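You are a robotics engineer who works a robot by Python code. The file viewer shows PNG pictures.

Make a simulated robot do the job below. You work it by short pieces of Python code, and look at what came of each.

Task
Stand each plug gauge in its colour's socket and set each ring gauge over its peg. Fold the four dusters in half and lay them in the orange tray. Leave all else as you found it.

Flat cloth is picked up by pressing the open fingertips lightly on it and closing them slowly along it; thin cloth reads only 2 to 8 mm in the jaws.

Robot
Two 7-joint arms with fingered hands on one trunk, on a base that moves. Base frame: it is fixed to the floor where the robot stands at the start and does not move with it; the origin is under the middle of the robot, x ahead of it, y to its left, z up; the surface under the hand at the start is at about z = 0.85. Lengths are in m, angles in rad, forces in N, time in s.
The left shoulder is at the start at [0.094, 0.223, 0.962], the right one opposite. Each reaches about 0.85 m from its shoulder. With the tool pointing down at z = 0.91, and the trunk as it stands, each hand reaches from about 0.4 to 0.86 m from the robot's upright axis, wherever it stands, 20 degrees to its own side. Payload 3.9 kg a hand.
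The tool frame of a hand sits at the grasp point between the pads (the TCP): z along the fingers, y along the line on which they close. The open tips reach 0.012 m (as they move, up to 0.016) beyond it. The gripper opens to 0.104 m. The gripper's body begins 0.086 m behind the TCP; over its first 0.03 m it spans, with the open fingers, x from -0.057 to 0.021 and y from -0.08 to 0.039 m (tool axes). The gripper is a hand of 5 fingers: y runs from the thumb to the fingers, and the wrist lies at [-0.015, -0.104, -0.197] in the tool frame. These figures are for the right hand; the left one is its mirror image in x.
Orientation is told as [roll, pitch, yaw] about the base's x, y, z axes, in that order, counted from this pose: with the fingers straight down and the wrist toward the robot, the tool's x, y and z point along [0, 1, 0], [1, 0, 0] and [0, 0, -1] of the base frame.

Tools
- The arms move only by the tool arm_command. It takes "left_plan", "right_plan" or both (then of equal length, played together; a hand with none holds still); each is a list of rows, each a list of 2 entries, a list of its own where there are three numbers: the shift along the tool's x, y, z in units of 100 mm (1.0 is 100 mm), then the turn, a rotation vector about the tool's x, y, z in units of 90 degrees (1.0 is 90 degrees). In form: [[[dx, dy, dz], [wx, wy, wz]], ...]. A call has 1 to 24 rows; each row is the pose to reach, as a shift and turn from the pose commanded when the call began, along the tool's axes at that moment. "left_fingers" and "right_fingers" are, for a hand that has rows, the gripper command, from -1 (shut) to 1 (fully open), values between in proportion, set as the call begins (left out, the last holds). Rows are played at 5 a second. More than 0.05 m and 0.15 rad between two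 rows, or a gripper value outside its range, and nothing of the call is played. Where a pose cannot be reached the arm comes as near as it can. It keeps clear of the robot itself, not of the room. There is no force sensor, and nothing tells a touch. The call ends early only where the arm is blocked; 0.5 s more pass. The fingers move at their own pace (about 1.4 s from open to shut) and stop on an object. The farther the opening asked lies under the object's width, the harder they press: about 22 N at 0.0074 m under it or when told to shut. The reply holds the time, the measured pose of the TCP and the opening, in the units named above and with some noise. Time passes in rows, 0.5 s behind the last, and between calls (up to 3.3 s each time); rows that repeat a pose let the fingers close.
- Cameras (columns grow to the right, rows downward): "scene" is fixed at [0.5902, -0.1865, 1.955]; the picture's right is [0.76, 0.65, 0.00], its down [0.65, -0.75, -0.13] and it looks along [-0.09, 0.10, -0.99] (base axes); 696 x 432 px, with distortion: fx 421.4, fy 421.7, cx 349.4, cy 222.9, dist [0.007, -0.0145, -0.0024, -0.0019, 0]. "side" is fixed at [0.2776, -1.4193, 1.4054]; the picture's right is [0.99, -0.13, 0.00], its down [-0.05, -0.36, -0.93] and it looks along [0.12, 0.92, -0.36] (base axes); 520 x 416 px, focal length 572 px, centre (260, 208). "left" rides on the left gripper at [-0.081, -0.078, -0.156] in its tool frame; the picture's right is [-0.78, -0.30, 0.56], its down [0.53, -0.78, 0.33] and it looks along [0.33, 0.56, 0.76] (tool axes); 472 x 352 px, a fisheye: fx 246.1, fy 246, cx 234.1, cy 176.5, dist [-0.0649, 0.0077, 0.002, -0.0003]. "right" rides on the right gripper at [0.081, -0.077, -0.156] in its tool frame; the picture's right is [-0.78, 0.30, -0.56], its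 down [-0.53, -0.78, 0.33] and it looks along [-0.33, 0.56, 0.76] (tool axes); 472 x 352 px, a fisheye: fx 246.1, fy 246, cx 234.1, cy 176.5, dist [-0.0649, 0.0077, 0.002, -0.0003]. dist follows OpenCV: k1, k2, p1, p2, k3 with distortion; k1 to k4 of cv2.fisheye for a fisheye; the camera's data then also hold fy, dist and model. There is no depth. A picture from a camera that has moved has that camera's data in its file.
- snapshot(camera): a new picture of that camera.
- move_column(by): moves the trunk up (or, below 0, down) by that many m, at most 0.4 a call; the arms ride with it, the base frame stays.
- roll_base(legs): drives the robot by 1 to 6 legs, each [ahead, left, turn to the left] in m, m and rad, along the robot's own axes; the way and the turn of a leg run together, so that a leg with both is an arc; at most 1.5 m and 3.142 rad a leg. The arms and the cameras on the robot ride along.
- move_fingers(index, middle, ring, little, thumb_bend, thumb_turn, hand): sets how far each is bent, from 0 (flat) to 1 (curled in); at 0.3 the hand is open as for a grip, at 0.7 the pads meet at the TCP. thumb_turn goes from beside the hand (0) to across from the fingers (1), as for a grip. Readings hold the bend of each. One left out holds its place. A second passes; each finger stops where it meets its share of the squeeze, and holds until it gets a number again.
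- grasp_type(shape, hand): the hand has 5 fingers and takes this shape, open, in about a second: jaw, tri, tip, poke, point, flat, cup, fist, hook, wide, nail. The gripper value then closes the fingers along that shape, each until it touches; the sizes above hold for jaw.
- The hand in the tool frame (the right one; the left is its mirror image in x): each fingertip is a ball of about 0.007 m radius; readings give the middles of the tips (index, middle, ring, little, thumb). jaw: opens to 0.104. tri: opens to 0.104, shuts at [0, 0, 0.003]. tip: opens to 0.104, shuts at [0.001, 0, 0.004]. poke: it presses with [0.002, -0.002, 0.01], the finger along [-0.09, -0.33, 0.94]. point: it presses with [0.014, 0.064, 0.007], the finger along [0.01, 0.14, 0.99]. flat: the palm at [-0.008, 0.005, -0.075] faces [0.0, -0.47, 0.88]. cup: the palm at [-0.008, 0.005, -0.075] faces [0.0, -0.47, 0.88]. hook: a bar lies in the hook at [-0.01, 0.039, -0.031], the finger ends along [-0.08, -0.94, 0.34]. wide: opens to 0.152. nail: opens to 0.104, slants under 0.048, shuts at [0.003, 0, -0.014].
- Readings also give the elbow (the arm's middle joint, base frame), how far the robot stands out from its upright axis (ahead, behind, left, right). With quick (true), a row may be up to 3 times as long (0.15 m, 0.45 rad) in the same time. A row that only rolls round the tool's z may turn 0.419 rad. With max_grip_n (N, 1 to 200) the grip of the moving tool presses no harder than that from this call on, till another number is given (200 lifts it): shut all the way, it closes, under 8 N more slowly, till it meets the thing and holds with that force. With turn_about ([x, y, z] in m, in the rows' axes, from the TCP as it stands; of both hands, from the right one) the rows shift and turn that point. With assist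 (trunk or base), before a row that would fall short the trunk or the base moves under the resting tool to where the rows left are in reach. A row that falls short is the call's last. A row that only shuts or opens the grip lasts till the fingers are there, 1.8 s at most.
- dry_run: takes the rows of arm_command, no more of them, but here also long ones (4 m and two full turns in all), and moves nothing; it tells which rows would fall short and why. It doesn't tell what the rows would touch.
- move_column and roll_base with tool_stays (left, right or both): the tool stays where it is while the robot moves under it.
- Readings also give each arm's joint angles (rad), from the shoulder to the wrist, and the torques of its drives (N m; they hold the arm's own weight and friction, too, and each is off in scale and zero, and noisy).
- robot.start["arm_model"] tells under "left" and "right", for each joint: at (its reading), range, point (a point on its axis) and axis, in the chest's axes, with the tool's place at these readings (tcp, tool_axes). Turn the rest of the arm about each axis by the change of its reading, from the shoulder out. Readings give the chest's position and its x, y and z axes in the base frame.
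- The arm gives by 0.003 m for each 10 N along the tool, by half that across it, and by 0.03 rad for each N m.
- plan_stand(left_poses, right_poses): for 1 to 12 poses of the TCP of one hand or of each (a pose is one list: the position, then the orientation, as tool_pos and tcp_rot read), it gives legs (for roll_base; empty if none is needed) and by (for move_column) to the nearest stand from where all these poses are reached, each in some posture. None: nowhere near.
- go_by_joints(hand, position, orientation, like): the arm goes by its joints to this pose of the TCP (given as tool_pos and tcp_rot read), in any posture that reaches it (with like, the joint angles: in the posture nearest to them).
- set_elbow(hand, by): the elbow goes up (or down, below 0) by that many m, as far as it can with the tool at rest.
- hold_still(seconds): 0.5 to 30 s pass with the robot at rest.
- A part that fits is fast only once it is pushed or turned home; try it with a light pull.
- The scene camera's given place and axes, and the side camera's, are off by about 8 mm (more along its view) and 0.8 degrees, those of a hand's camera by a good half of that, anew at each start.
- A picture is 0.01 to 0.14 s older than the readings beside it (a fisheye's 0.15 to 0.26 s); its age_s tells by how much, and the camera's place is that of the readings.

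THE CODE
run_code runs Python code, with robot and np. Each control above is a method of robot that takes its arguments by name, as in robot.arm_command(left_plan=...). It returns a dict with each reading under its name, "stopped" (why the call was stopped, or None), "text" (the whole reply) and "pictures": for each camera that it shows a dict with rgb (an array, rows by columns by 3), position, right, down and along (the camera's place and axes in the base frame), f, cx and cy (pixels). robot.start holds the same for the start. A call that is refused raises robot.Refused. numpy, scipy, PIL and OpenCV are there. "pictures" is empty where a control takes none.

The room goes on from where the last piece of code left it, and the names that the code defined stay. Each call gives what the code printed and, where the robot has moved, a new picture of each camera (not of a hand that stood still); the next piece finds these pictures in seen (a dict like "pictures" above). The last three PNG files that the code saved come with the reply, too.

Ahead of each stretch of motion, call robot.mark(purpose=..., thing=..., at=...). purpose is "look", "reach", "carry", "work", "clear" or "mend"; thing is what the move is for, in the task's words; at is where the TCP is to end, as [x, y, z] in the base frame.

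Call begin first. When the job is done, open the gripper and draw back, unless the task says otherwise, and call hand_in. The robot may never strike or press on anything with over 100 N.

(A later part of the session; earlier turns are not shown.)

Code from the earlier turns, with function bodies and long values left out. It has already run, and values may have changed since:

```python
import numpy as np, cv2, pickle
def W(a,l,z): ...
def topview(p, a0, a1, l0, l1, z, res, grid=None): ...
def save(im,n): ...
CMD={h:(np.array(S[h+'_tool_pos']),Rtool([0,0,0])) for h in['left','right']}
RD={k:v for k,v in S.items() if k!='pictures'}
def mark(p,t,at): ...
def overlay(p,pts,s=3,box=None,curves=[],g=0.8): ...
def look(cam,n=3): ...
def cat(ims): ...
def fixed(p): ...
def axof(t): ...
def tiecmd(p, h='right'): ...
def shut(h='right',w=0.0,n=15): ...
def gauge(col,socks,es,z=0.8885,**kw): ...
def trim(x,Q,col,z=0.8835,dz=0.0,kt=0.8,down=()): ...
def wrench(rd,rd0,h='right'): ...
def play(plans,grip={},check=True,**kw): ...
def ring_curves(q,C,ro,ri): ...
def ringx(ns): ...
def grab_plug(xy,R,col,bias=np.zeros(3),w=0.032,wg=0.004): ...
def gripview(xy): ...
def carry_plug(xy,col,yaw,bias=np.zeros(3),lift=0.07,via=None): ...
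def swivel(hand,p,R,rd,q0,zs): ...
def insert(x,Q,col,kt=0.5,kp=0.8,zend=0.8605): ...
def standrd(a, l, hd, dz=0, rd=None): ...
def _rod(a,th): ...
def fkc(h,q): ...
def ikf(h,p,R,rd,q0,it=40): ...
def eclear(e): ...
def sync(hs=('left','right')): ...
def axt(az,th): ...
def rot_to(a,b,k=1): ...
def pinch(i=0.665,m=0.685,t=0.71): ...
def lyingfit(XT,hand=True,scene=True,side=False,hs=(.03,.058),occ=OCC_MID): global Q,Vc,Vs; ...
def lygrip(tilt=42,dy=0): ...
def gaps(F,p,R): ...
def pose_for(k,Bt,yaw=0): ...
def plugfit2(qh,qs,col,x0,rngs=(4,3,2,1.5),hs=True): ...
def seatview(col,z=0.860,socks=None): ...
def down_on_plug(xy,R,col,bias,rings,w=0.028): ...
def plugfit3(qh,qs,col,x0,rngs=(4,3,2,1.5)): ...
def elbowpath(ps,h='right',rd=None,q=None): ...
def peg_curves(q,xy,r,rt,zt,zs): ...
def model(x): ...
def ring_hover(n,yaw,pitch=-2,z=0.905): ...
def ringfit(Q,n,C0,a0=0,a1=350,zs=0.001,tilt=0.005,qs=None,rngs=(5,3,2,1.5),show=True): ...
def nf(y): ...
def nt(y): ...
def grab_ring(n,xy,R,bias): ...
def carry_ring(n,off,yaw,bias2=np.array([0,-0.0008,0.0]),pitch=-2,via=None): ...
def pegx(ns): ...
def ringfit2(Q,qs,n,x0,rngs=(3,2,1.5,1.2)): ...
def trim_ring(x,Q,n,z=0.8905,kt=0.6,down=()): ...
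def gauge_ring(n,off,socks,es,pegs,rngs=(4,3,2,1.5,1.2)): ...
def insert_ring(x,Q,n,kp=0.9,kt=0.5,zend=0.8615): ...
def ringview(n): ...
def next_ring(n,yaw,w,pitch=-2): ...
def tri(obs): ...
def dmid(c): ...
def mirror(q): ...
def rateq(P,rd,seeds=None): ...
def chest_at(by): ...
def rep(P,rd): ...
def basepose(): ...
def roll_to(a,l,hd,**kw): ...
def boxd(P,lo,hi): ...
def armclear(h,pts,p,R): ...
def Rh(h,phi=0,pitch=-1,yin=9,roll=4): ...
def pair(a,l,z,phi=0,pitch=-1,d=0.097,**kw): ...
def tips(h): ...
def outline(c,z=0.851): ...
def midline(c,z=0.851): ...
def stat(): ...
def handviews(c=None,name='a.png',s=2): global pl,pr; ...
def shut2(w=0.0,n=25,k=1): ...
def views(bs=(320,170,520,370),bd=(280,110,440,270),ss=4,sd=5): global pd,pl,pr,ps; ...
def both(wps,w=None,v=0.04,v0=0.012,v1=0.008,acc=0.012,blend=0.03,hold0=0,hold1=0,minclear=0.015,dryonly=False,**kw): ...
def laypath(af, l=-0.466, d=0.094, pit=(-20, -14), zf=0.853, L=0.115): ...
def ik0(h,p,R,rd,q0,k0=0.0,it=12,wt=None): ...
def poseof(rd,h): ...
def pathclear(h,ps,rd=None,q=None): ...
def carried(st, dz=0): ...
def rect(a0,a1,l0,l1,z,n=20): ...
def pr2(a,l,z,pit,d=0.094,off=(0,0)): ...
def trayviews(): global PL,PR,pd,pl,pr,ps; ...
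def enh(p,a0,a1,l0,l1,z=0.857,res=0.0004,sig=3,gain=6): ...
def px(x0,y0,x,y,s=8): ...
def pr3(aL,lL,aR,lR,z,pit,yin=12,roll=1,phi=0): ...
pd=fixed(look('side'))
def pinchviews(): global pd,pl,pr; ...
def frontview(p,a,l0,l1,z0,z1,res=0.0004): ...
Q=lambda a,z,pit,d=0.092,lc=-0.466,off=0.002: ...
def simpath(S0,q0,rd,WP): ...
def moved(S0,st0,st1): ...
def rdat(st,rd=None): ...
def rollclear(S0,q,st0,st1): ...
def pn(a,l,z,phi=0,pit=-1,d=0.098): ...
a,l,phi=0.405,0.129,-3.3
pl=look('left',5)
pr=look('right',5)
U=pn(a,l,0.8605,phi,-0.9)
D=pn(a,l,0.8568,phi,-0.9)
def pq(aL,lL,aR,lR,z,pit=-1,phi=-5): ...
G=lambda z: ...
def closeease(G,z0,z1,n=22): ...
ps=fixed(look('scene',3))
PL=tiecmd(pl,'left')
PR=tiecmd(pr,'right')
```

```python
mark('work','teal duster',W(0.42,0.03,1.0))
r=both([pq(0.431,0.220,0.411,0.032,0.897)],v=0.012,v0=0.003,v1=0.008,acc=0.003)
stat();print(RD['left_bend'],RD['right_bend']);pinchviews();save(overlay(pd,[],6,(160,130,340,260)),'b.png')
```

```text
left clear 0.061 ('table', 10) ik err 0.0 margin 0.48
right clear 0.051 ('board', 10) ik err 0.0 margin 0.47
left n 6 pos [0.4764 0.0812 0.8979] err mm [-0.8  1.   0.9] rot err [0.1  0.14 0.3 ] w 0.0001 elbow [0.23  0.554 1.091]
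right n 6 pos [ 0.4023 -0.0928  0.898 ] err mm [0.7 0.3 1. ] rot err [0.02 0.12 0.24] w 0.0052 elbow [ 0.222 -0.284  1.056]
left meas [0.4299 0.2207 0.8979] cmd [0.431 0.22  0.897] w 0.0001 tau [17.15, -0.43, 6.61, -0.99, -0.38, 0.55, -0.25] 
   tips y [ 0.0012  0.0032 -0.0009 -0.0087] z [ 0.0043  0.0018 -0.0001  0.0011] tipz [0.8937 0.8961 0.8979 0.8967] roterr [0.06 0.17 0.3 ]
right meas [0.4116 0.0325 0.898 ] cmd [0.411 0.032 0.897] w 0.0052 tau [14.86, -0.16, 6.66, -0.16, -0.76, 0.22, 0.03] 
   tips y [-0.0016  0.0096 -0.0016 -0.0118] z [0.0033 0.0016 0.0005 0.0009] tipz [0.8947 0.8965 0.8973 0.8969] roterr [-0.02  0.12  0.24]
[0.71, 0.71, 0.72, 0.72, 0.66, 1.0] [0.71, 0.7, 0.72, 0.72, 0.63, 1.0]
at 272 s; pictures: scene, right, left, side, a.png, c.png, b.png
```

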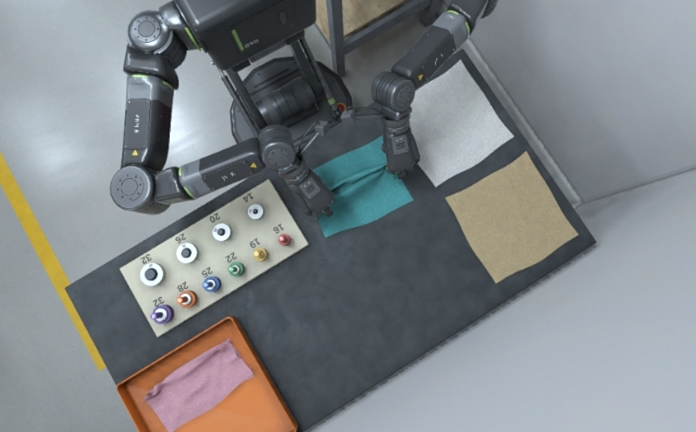

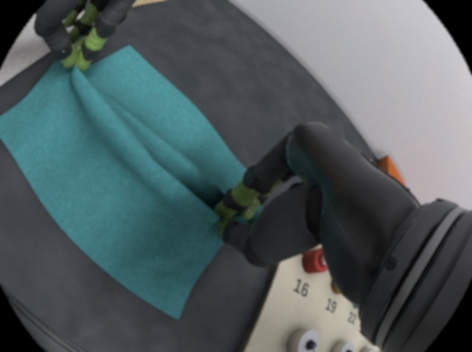

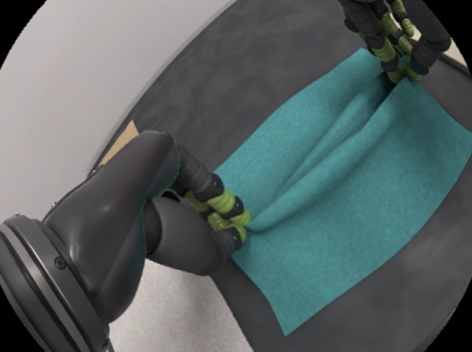

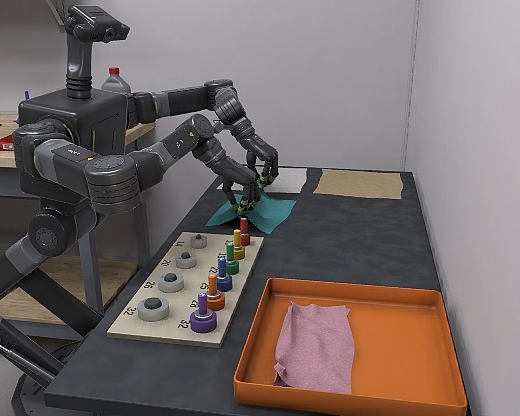

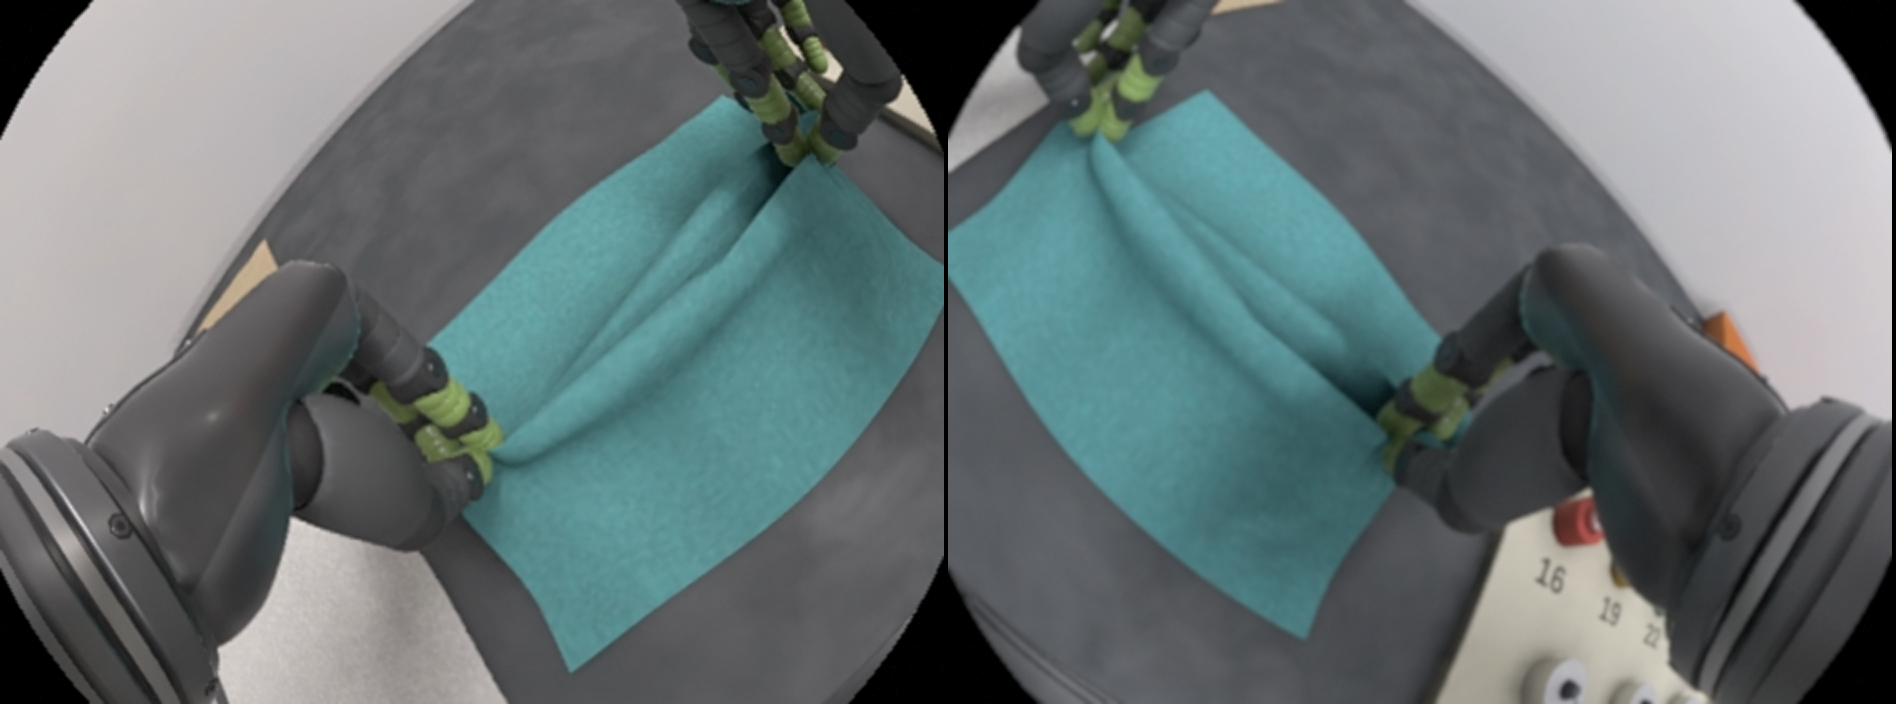

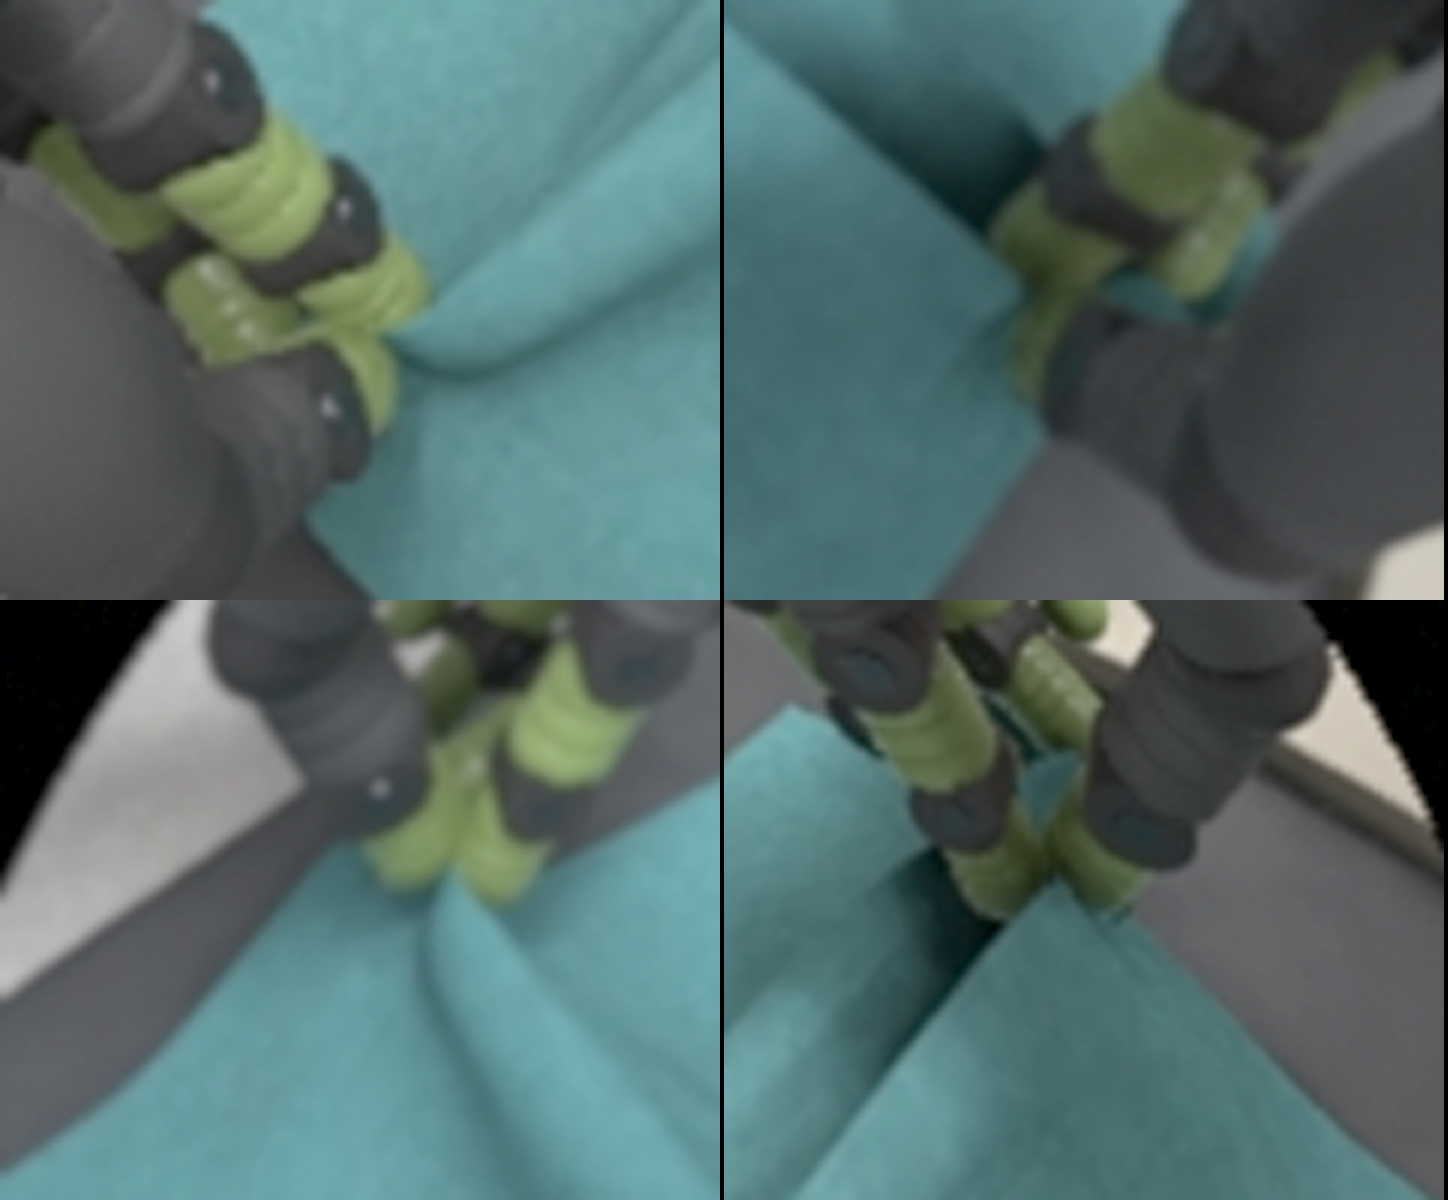

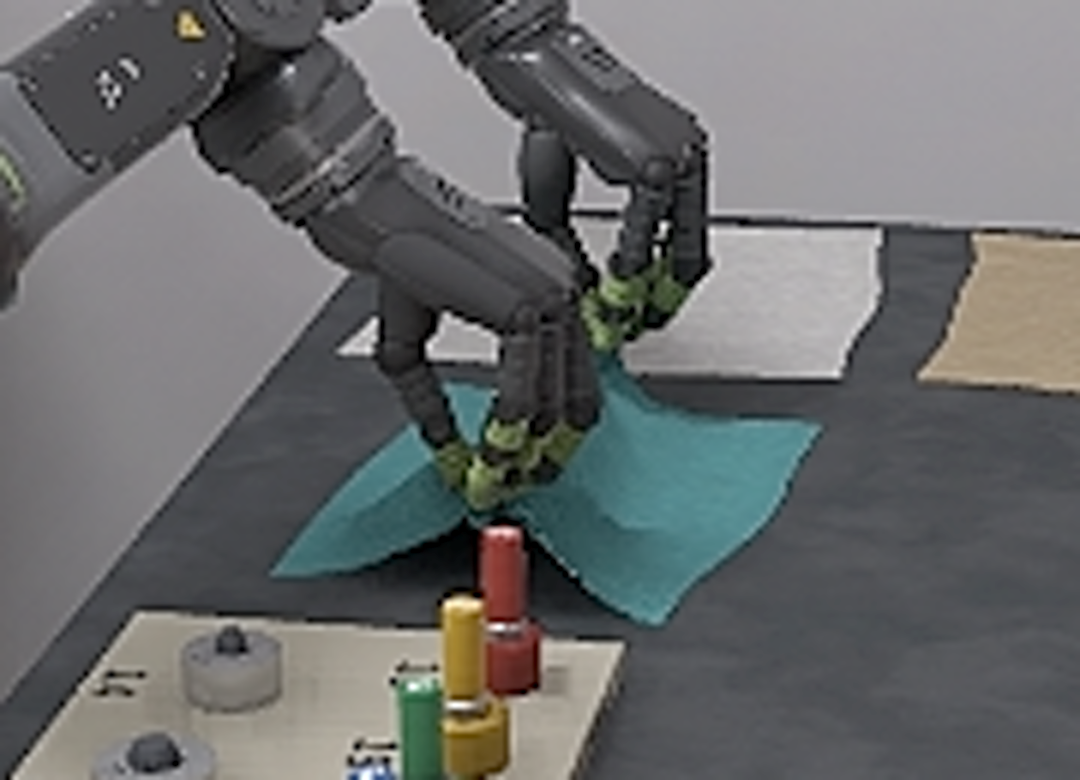

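```python
def hq(a,l,z,pit,d=0.094,phi=0,dA=0): return pr3(a+dA,l+d,a-dA,l-d,z,pit,12,2,phi)
r=both([pq(0.435,0.22,0.418,0.033,0.96),hq(0.47,0.12,1.03,-3,phi=-3,dA=0.005),hq(0.625,0.10,1.05,-10)],v=0.028,v0=0.008,v1=0.008,acc=0.006)
stat();print(RD['left_bend'],RD['right_bend']);pinchviews();save(overlay(pd,[],6,(240,110,420,250)),'b.png')
```

```text
left clear 0.105 ('table', 10) ik err 0.0 margin 0.48
right clear 0.086 ('board', 10) ik err 0.0 margin 0.48
left n 14 pos [ 0.6527 -0.0012  1.0523] err mm [-1.7  1.7  2.3] rot err [ 0.05  0.28 -0.02] w 0.0001 elbow [0.281 0.44  1.146]
right n 14 pos [ 0.5963 -0.1824  1.0502] err mm [-1.6 -0.2  0.2] rot err [-0.06  0.16  0.09] w 0.0051 elbow [ 0.26  -0.202  1.125]
left meas [0.6229 0.1951 1.0523] cmd [0.625 0.194 1.05 ] w 0.0001 tau [21.18, 1.08, 5.26, -0.89, -0.47, 0.85, -0.21] 
   tips y [ 0.0012  0.0027 -0.0009 -0.0087] z [ 0.0043  0.002  -0.0001  0.0011] tipz [1.0483 1.0508 1.0522 1.0498] roterr [-0.04  0.28 -0.02]
right meas [0.6236 0.0054 1.0502] cmd [0.625 0.006 1.05 ] w 0.0051 tau [19.67, 0.84, 5.11, 0.53, -0.6, 0.82, 0.07] 
   tips y [-0.0016  0.0096 -0.0016 -0.0106] z [0.0033 0.0016 0.0005 0.0012] tipz [1.0467 1.0503 1.0495 1.0472] roterr [-0.1   0.14  0.09]
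[0.71, 0.72, 0.72, 0.72, 0.66, 1.0] [0.71, 0.7, 0.72, 0.72, 0.63, 1.0]
at 277 s; pictures: scene, right, left, side, a.png, c.png, b.png
```

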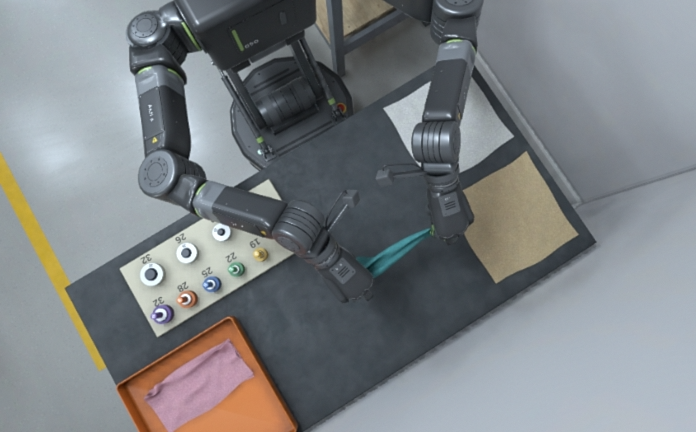

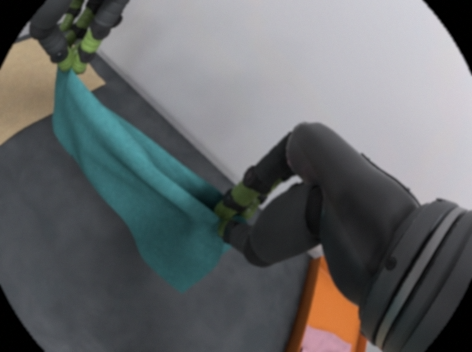

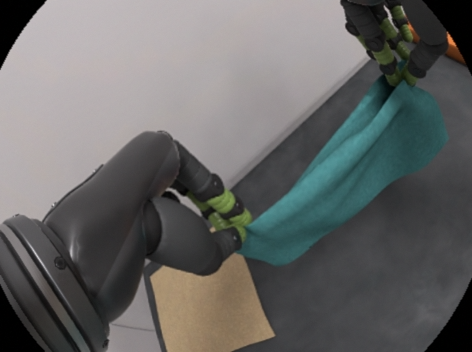

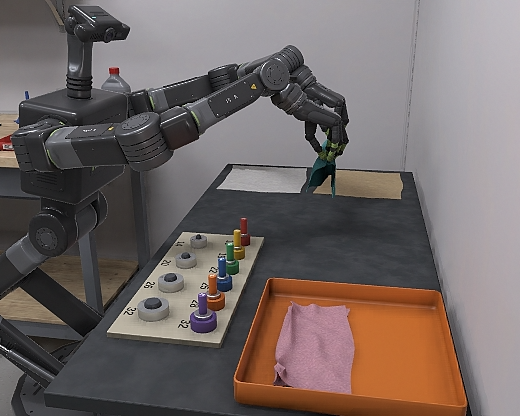

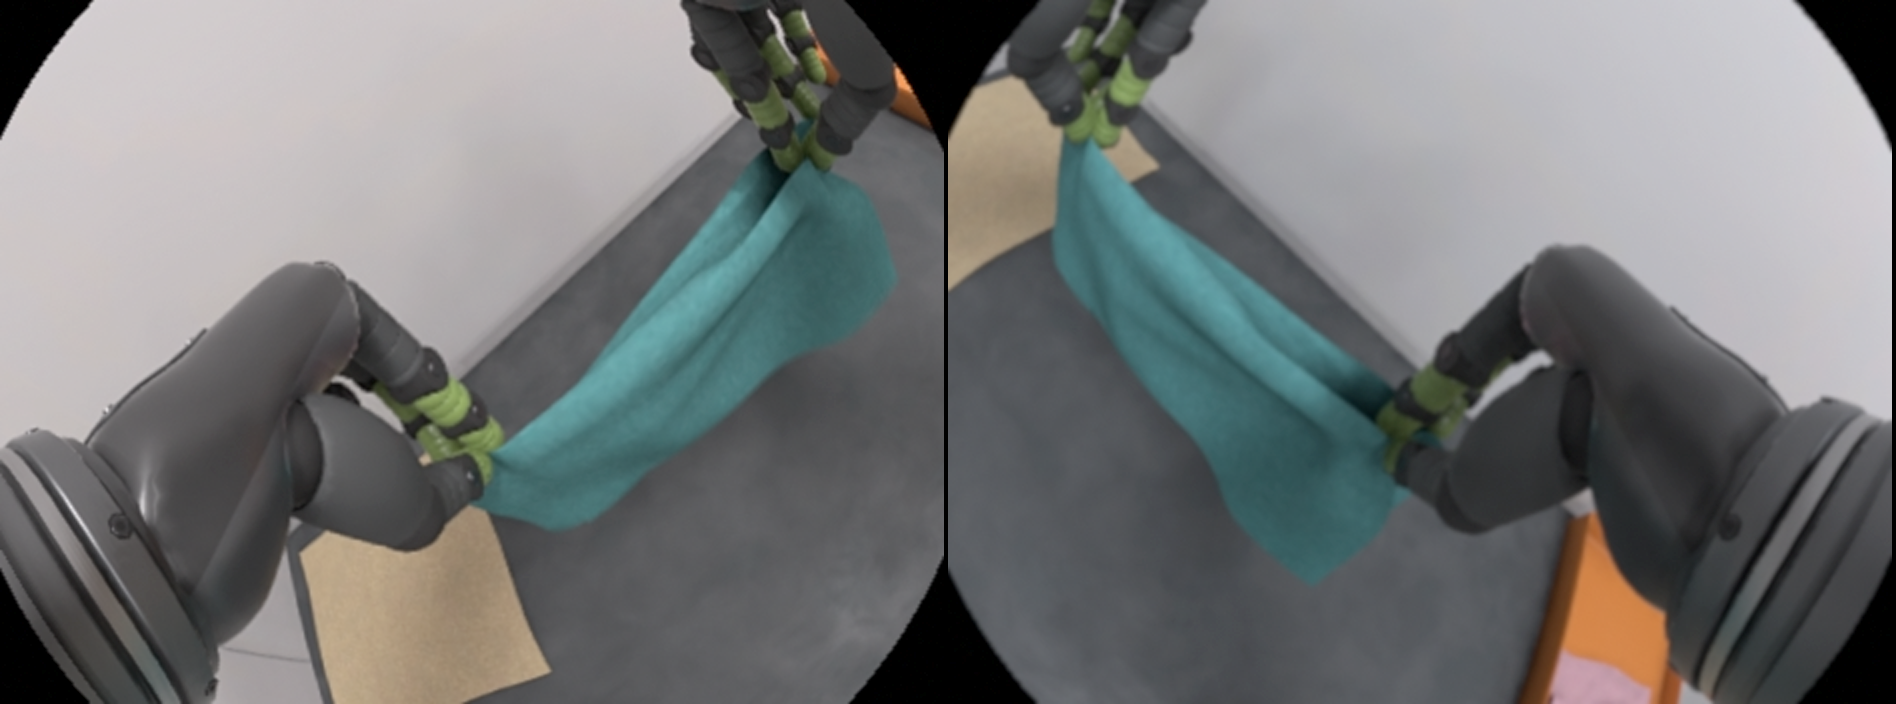

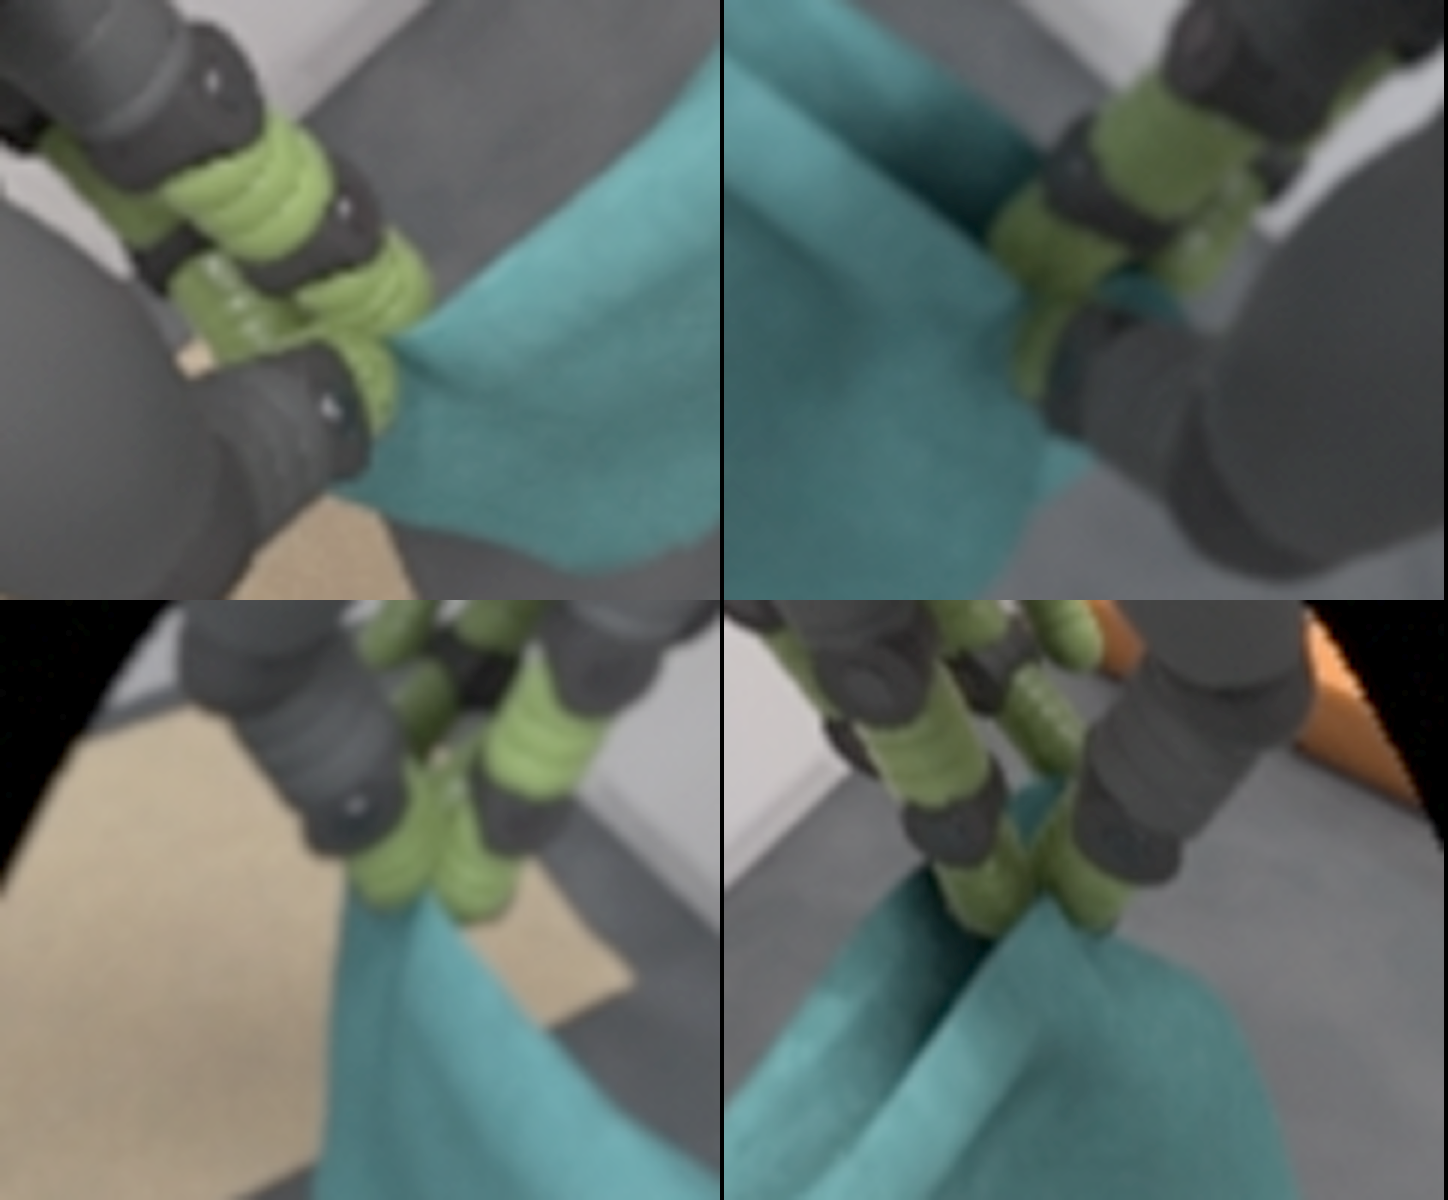

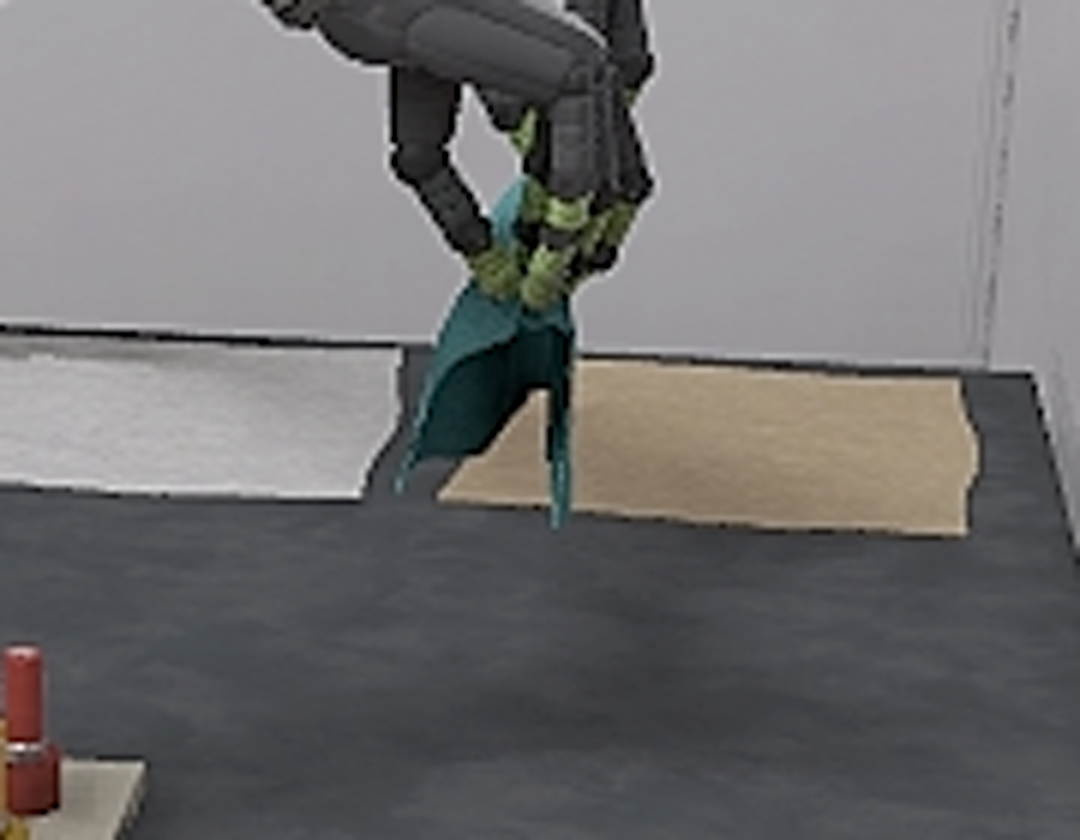

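```python
def farpath(a0,zf=0.856,ze=0.884,d=0.094,lc=-0.466,pit=-24,run=0.168):
    return [hq(a0-0.02,lc,zf+0.17,pit+5,d),hq(a0,lc,zf+0.128,pit,d),hq(a0-0.008,lc,zf+0.102,pit,d),hq(a0-0.08,lc,zf+0.078,-18,d),hq(a0-run+0.035,lc,ze+0.014,-14,d),hq(a0-run,lc,ze,-12,d)]
st0=basepose();q0={h:np.array(RD[h+'_joint angles']) for h in CMD}
for st1 in((0,-0.39,-20.3),(0,-0.40,-19),(0.005,-0.40,-19.5)):
    print(st1);rollclear(CMD,q0,st0,st1);simpath(moved(CMD,st0,st1),q0,rdat(st1),farpath(0.822))
```

```text
(0, -0.39, -20.3)
   roll left (np.float64(0.134), 'wall', 10)
   roll right (np.float64(0.134), 'wall', 10)
   left c0.045 wall 10 e0.000 m0.47 [ 1.75  0.43 -1.66  1.53  0.84 -1.06  1.16] elbow [ 0.374 -0.063  1.076]
   right c0.045 wall 10 e0.000 m0.57 [ 1.56  0.66 -1.37  1.56  0.9  -1.    0.75] elbow [ 0.299 -0.812  1.03 ]
(0, -0.4, -19)
   roll left (np.float64(0.136), 'wall', 10)
   roll right (np.float64(0.131), 'wall', 10)
   left c0.046 wall 10 e0.000 m0.45 [ 1.75  0.43 -1.66  1.52  0.85 -1.04  1.14] elbow [ 0.367 -0.067  1.076]
   right c0.045 wall 10 e0.000 m0.63 [ 1.56  0.68 -1.37  1.58  0.88 -1.01  0.79] elbow [ 0.306 -0.819  1.03 ]
(0.005, -0.4, -19.5)
   roll left (np.float64(0.13), 'wall', 10)
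   roll right (np.float64(0.127), 'wall', 10)
   left c0.045 wall 10 e0.000 m0.50 [ 1.75  0.45 -1.65  1.55  0.84 -1.06  1.15] elbow [ 0.373 -0.063  1.075]
   right c0.046 wall 10 e0.000 m0.65 [ 1.56  0.67 -1.37  1.59  0.87 -1.02  0.79] elbow [ 0.308 -0.82   1.029]
at 277 s; pictures: none, as the robot has not moved
```

```python
mark('carry','teal duster',farpath(0.822)[-1]['right'][0])
roll_to(0.0,-0.395,-20.3);stat()
trayviews();save(overlay(pd,[],5,(260,180,480,416)),'b.png')
save(cat([frontview(p,0.69,-0.60,-0.25,0.88,1.08) for p in(PL,PR)]),'c.png')
LP=farpath(0.822);both(LP,v=0.02,acc=0.006,blend=0.015,dryonly=True)
```

```text
leg [ 0.11  -0.517 -0.   ] None now [ -0.     -0.39  -19.882] t 280.6
left meas [ 0.7109 -0.3194  1.0527] cmd [ 0.7105 -0.3188  1.0515] w 0.0001 tau [21.46, 0.49, 5.36, -0.81, -0.42, 0.74, -0.16] 
   tips y [ 0.0012  0.0027 -0.0009 -0.0087] z [ 0.0043  0.002  -0.0001  0.0011] tipz [1.0487 1.0512 1.0526 1.0502] roterr [0. 0. 0.]
right meas [ 0.7118 -0.5082  1.0516] cmd [ 0.7114 -0.508   1.0501] w 0.0051 tau [19.98, 0.51, 5.85, 0.78, -0.5, 0.73, 0.03] 
   tips y [-0.0016  0.0096 -0.0016 -0.0106] z [0.0033 0.0016 0.0005 0.0012] tipz [1.0481 1.0517 1.0509 1.0487] roterr [0. 0. 0.]
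left clear 0.045 ('wall', 10) ik err 0.0 margin 0.47
right clear 0.045 ('wall', 10) ik err 0.0 margin 0.58
every row is in reach
left fingertips at the last pose, as now bent (base frame): [[0.51, -0.558, 0.881], [0.52, -0.544, 0.884], [0.524, -0.527, 0.885], [0.533, -0.514, 0.898], [0.506, -0.547, 0.883]]
right fingertips at the last pose, as now bent (base frame): [[0.456, -0.724, 0.882], [0.465, -0.742, 0.886], [0.452, -0.757, 0.885], [0.451, -0.773, 0.897], [0.445, -0.731, 0.882]]
at 281 s; pictures: scene, right, left, side, a.png, b.png, c.png
```

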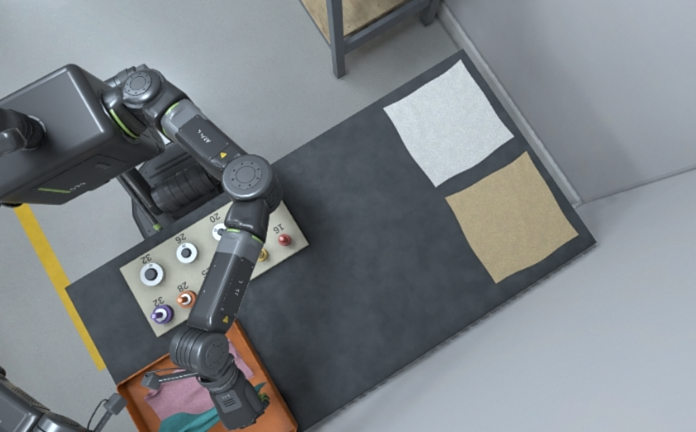

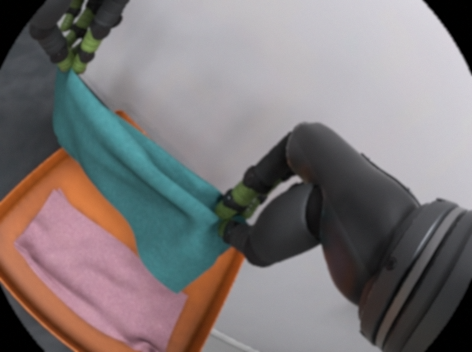

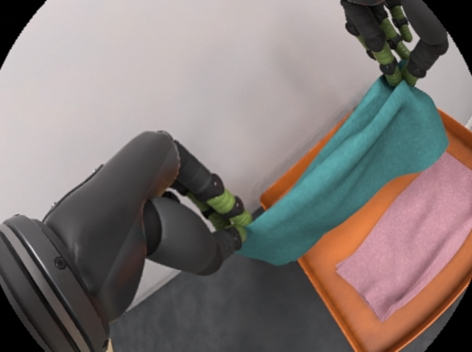

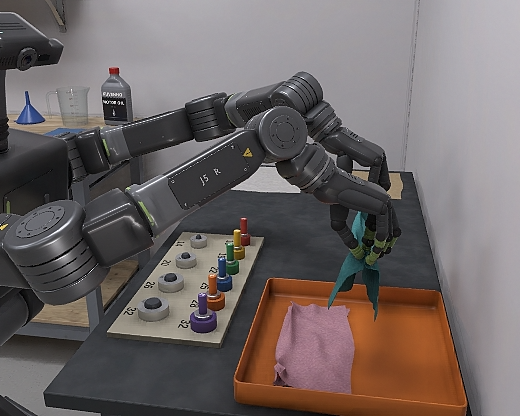

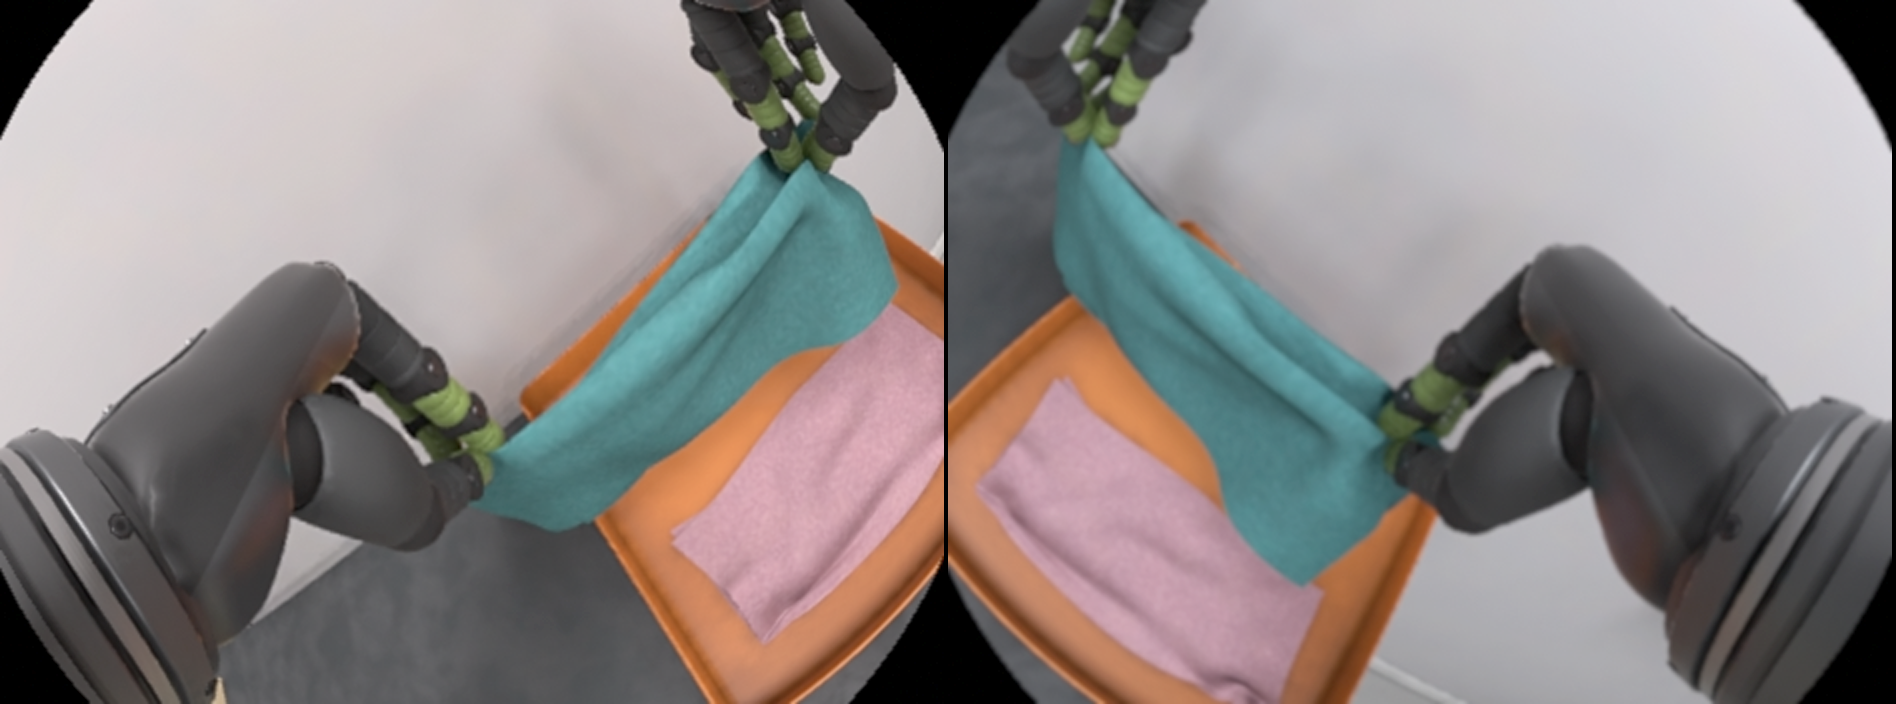

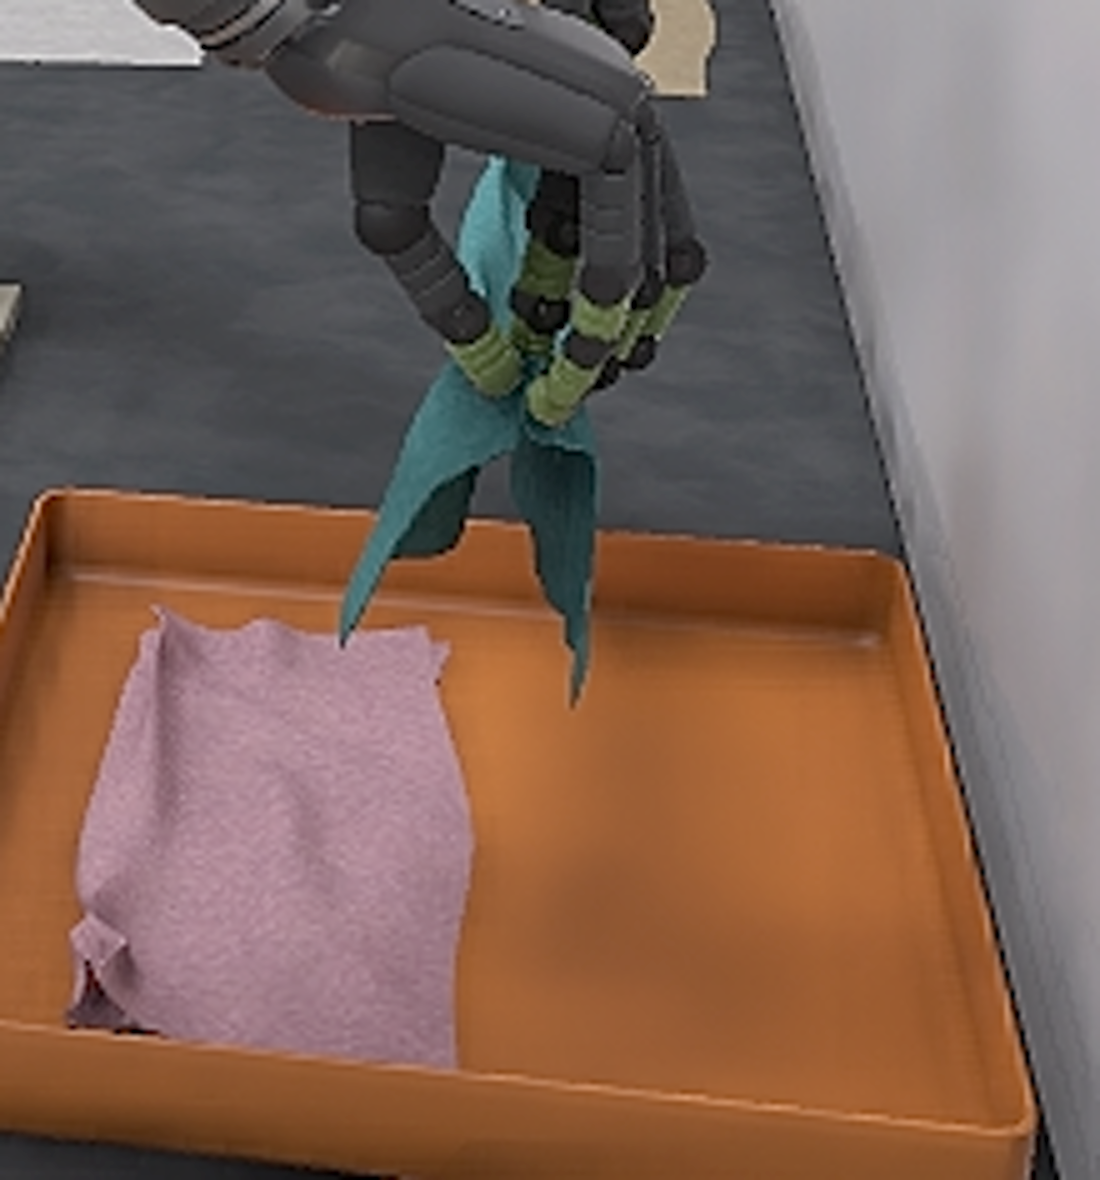

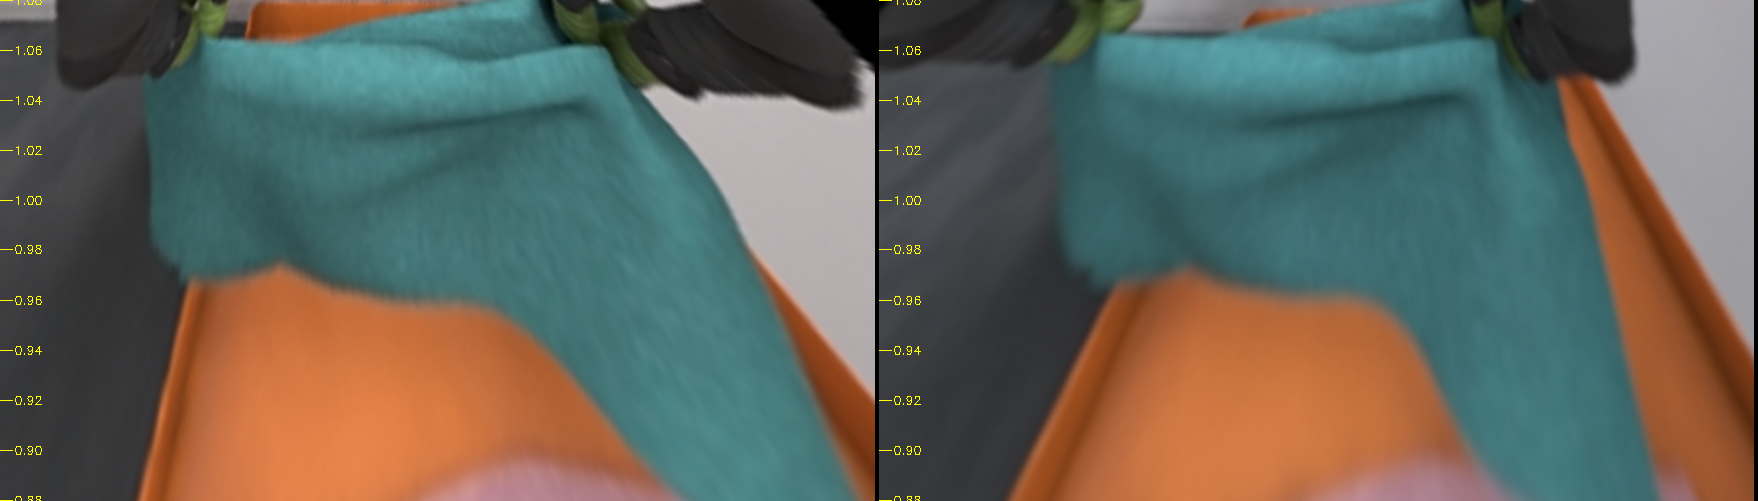

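```python
zf=0.856;a0=0.824;lc=-0.466
LP=[hq(a0-0.02,lc,zf+0.17,-19),hq(a0,lc,zf+0.128,-24),hq(a0-0.004,lc,zf+0.095,-24),hq(a0-0.075,lc,zf+0.08,-20),hq(a0-0.11,lc,zf+0.06,-17)]
r=both(LP,v=0.02,acc=0.006,blend=0.012,v1=0.012)
stat();trayviews();save(overlay(pd,[],6,(280,280,480,416),g=0.6),'b.png')
```

```text
left clear 0.042 ('wall', 10) ik err 0.0 margin 0.45
right clear 0.042 ('wall', 10) ik err 0.0 margin 0.56
left n 17 pos [ 0.5684 -0.5704  0.9166] err mm [-0.7 -0.9  0.6] rot err [ 0.05 -0.29  0.06] w 0.0001 elbow [ 0.38  -0.087  1.085]
right n 17 pos [ 0.5128 -0.7487  0.917 ] err mm [0.2 0.1 1. ] rot err [ 0.03 -0.    0.17] w 0.0047 elbow [ 0.322 -0.785  1.039]
left meas [ 0.7136 -0.3731  0.9166] cmd [ 0.714 -0.372  0.916] w 0.0001 tau [21.62, 0.09, 5.93, -0.68, -0.48, 0.67, -0.21] 
   tips y [ 0.0012  0.0027 -0.0009 -0.0087] z [ 0.0043  0.002  -0.0001  0.0011] tipz [0.9126 0.9158 0.9173 0.9131] roterr [ 0.13 -0.26  0.06]
right meas [ 0.7142 -0.5598  0.917 ] cmd [ 0.714 -0.56   0.916] w 0.0047 tau [19.21, 0.2, 6.72, 0.86, -0.49, 0.67, -0.01] 
   tips y [-0.0016  0.0096 -0.0016 -0.0106] z [0.0033 0.0023 0.0005 0.0012] tipz [0.9132 0.9178 0.9168 0.9128] roterr [0.03 0.01 0.17]
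at 286 s; pictures: scene, right, left, side, a.png, c.png, b.png
```

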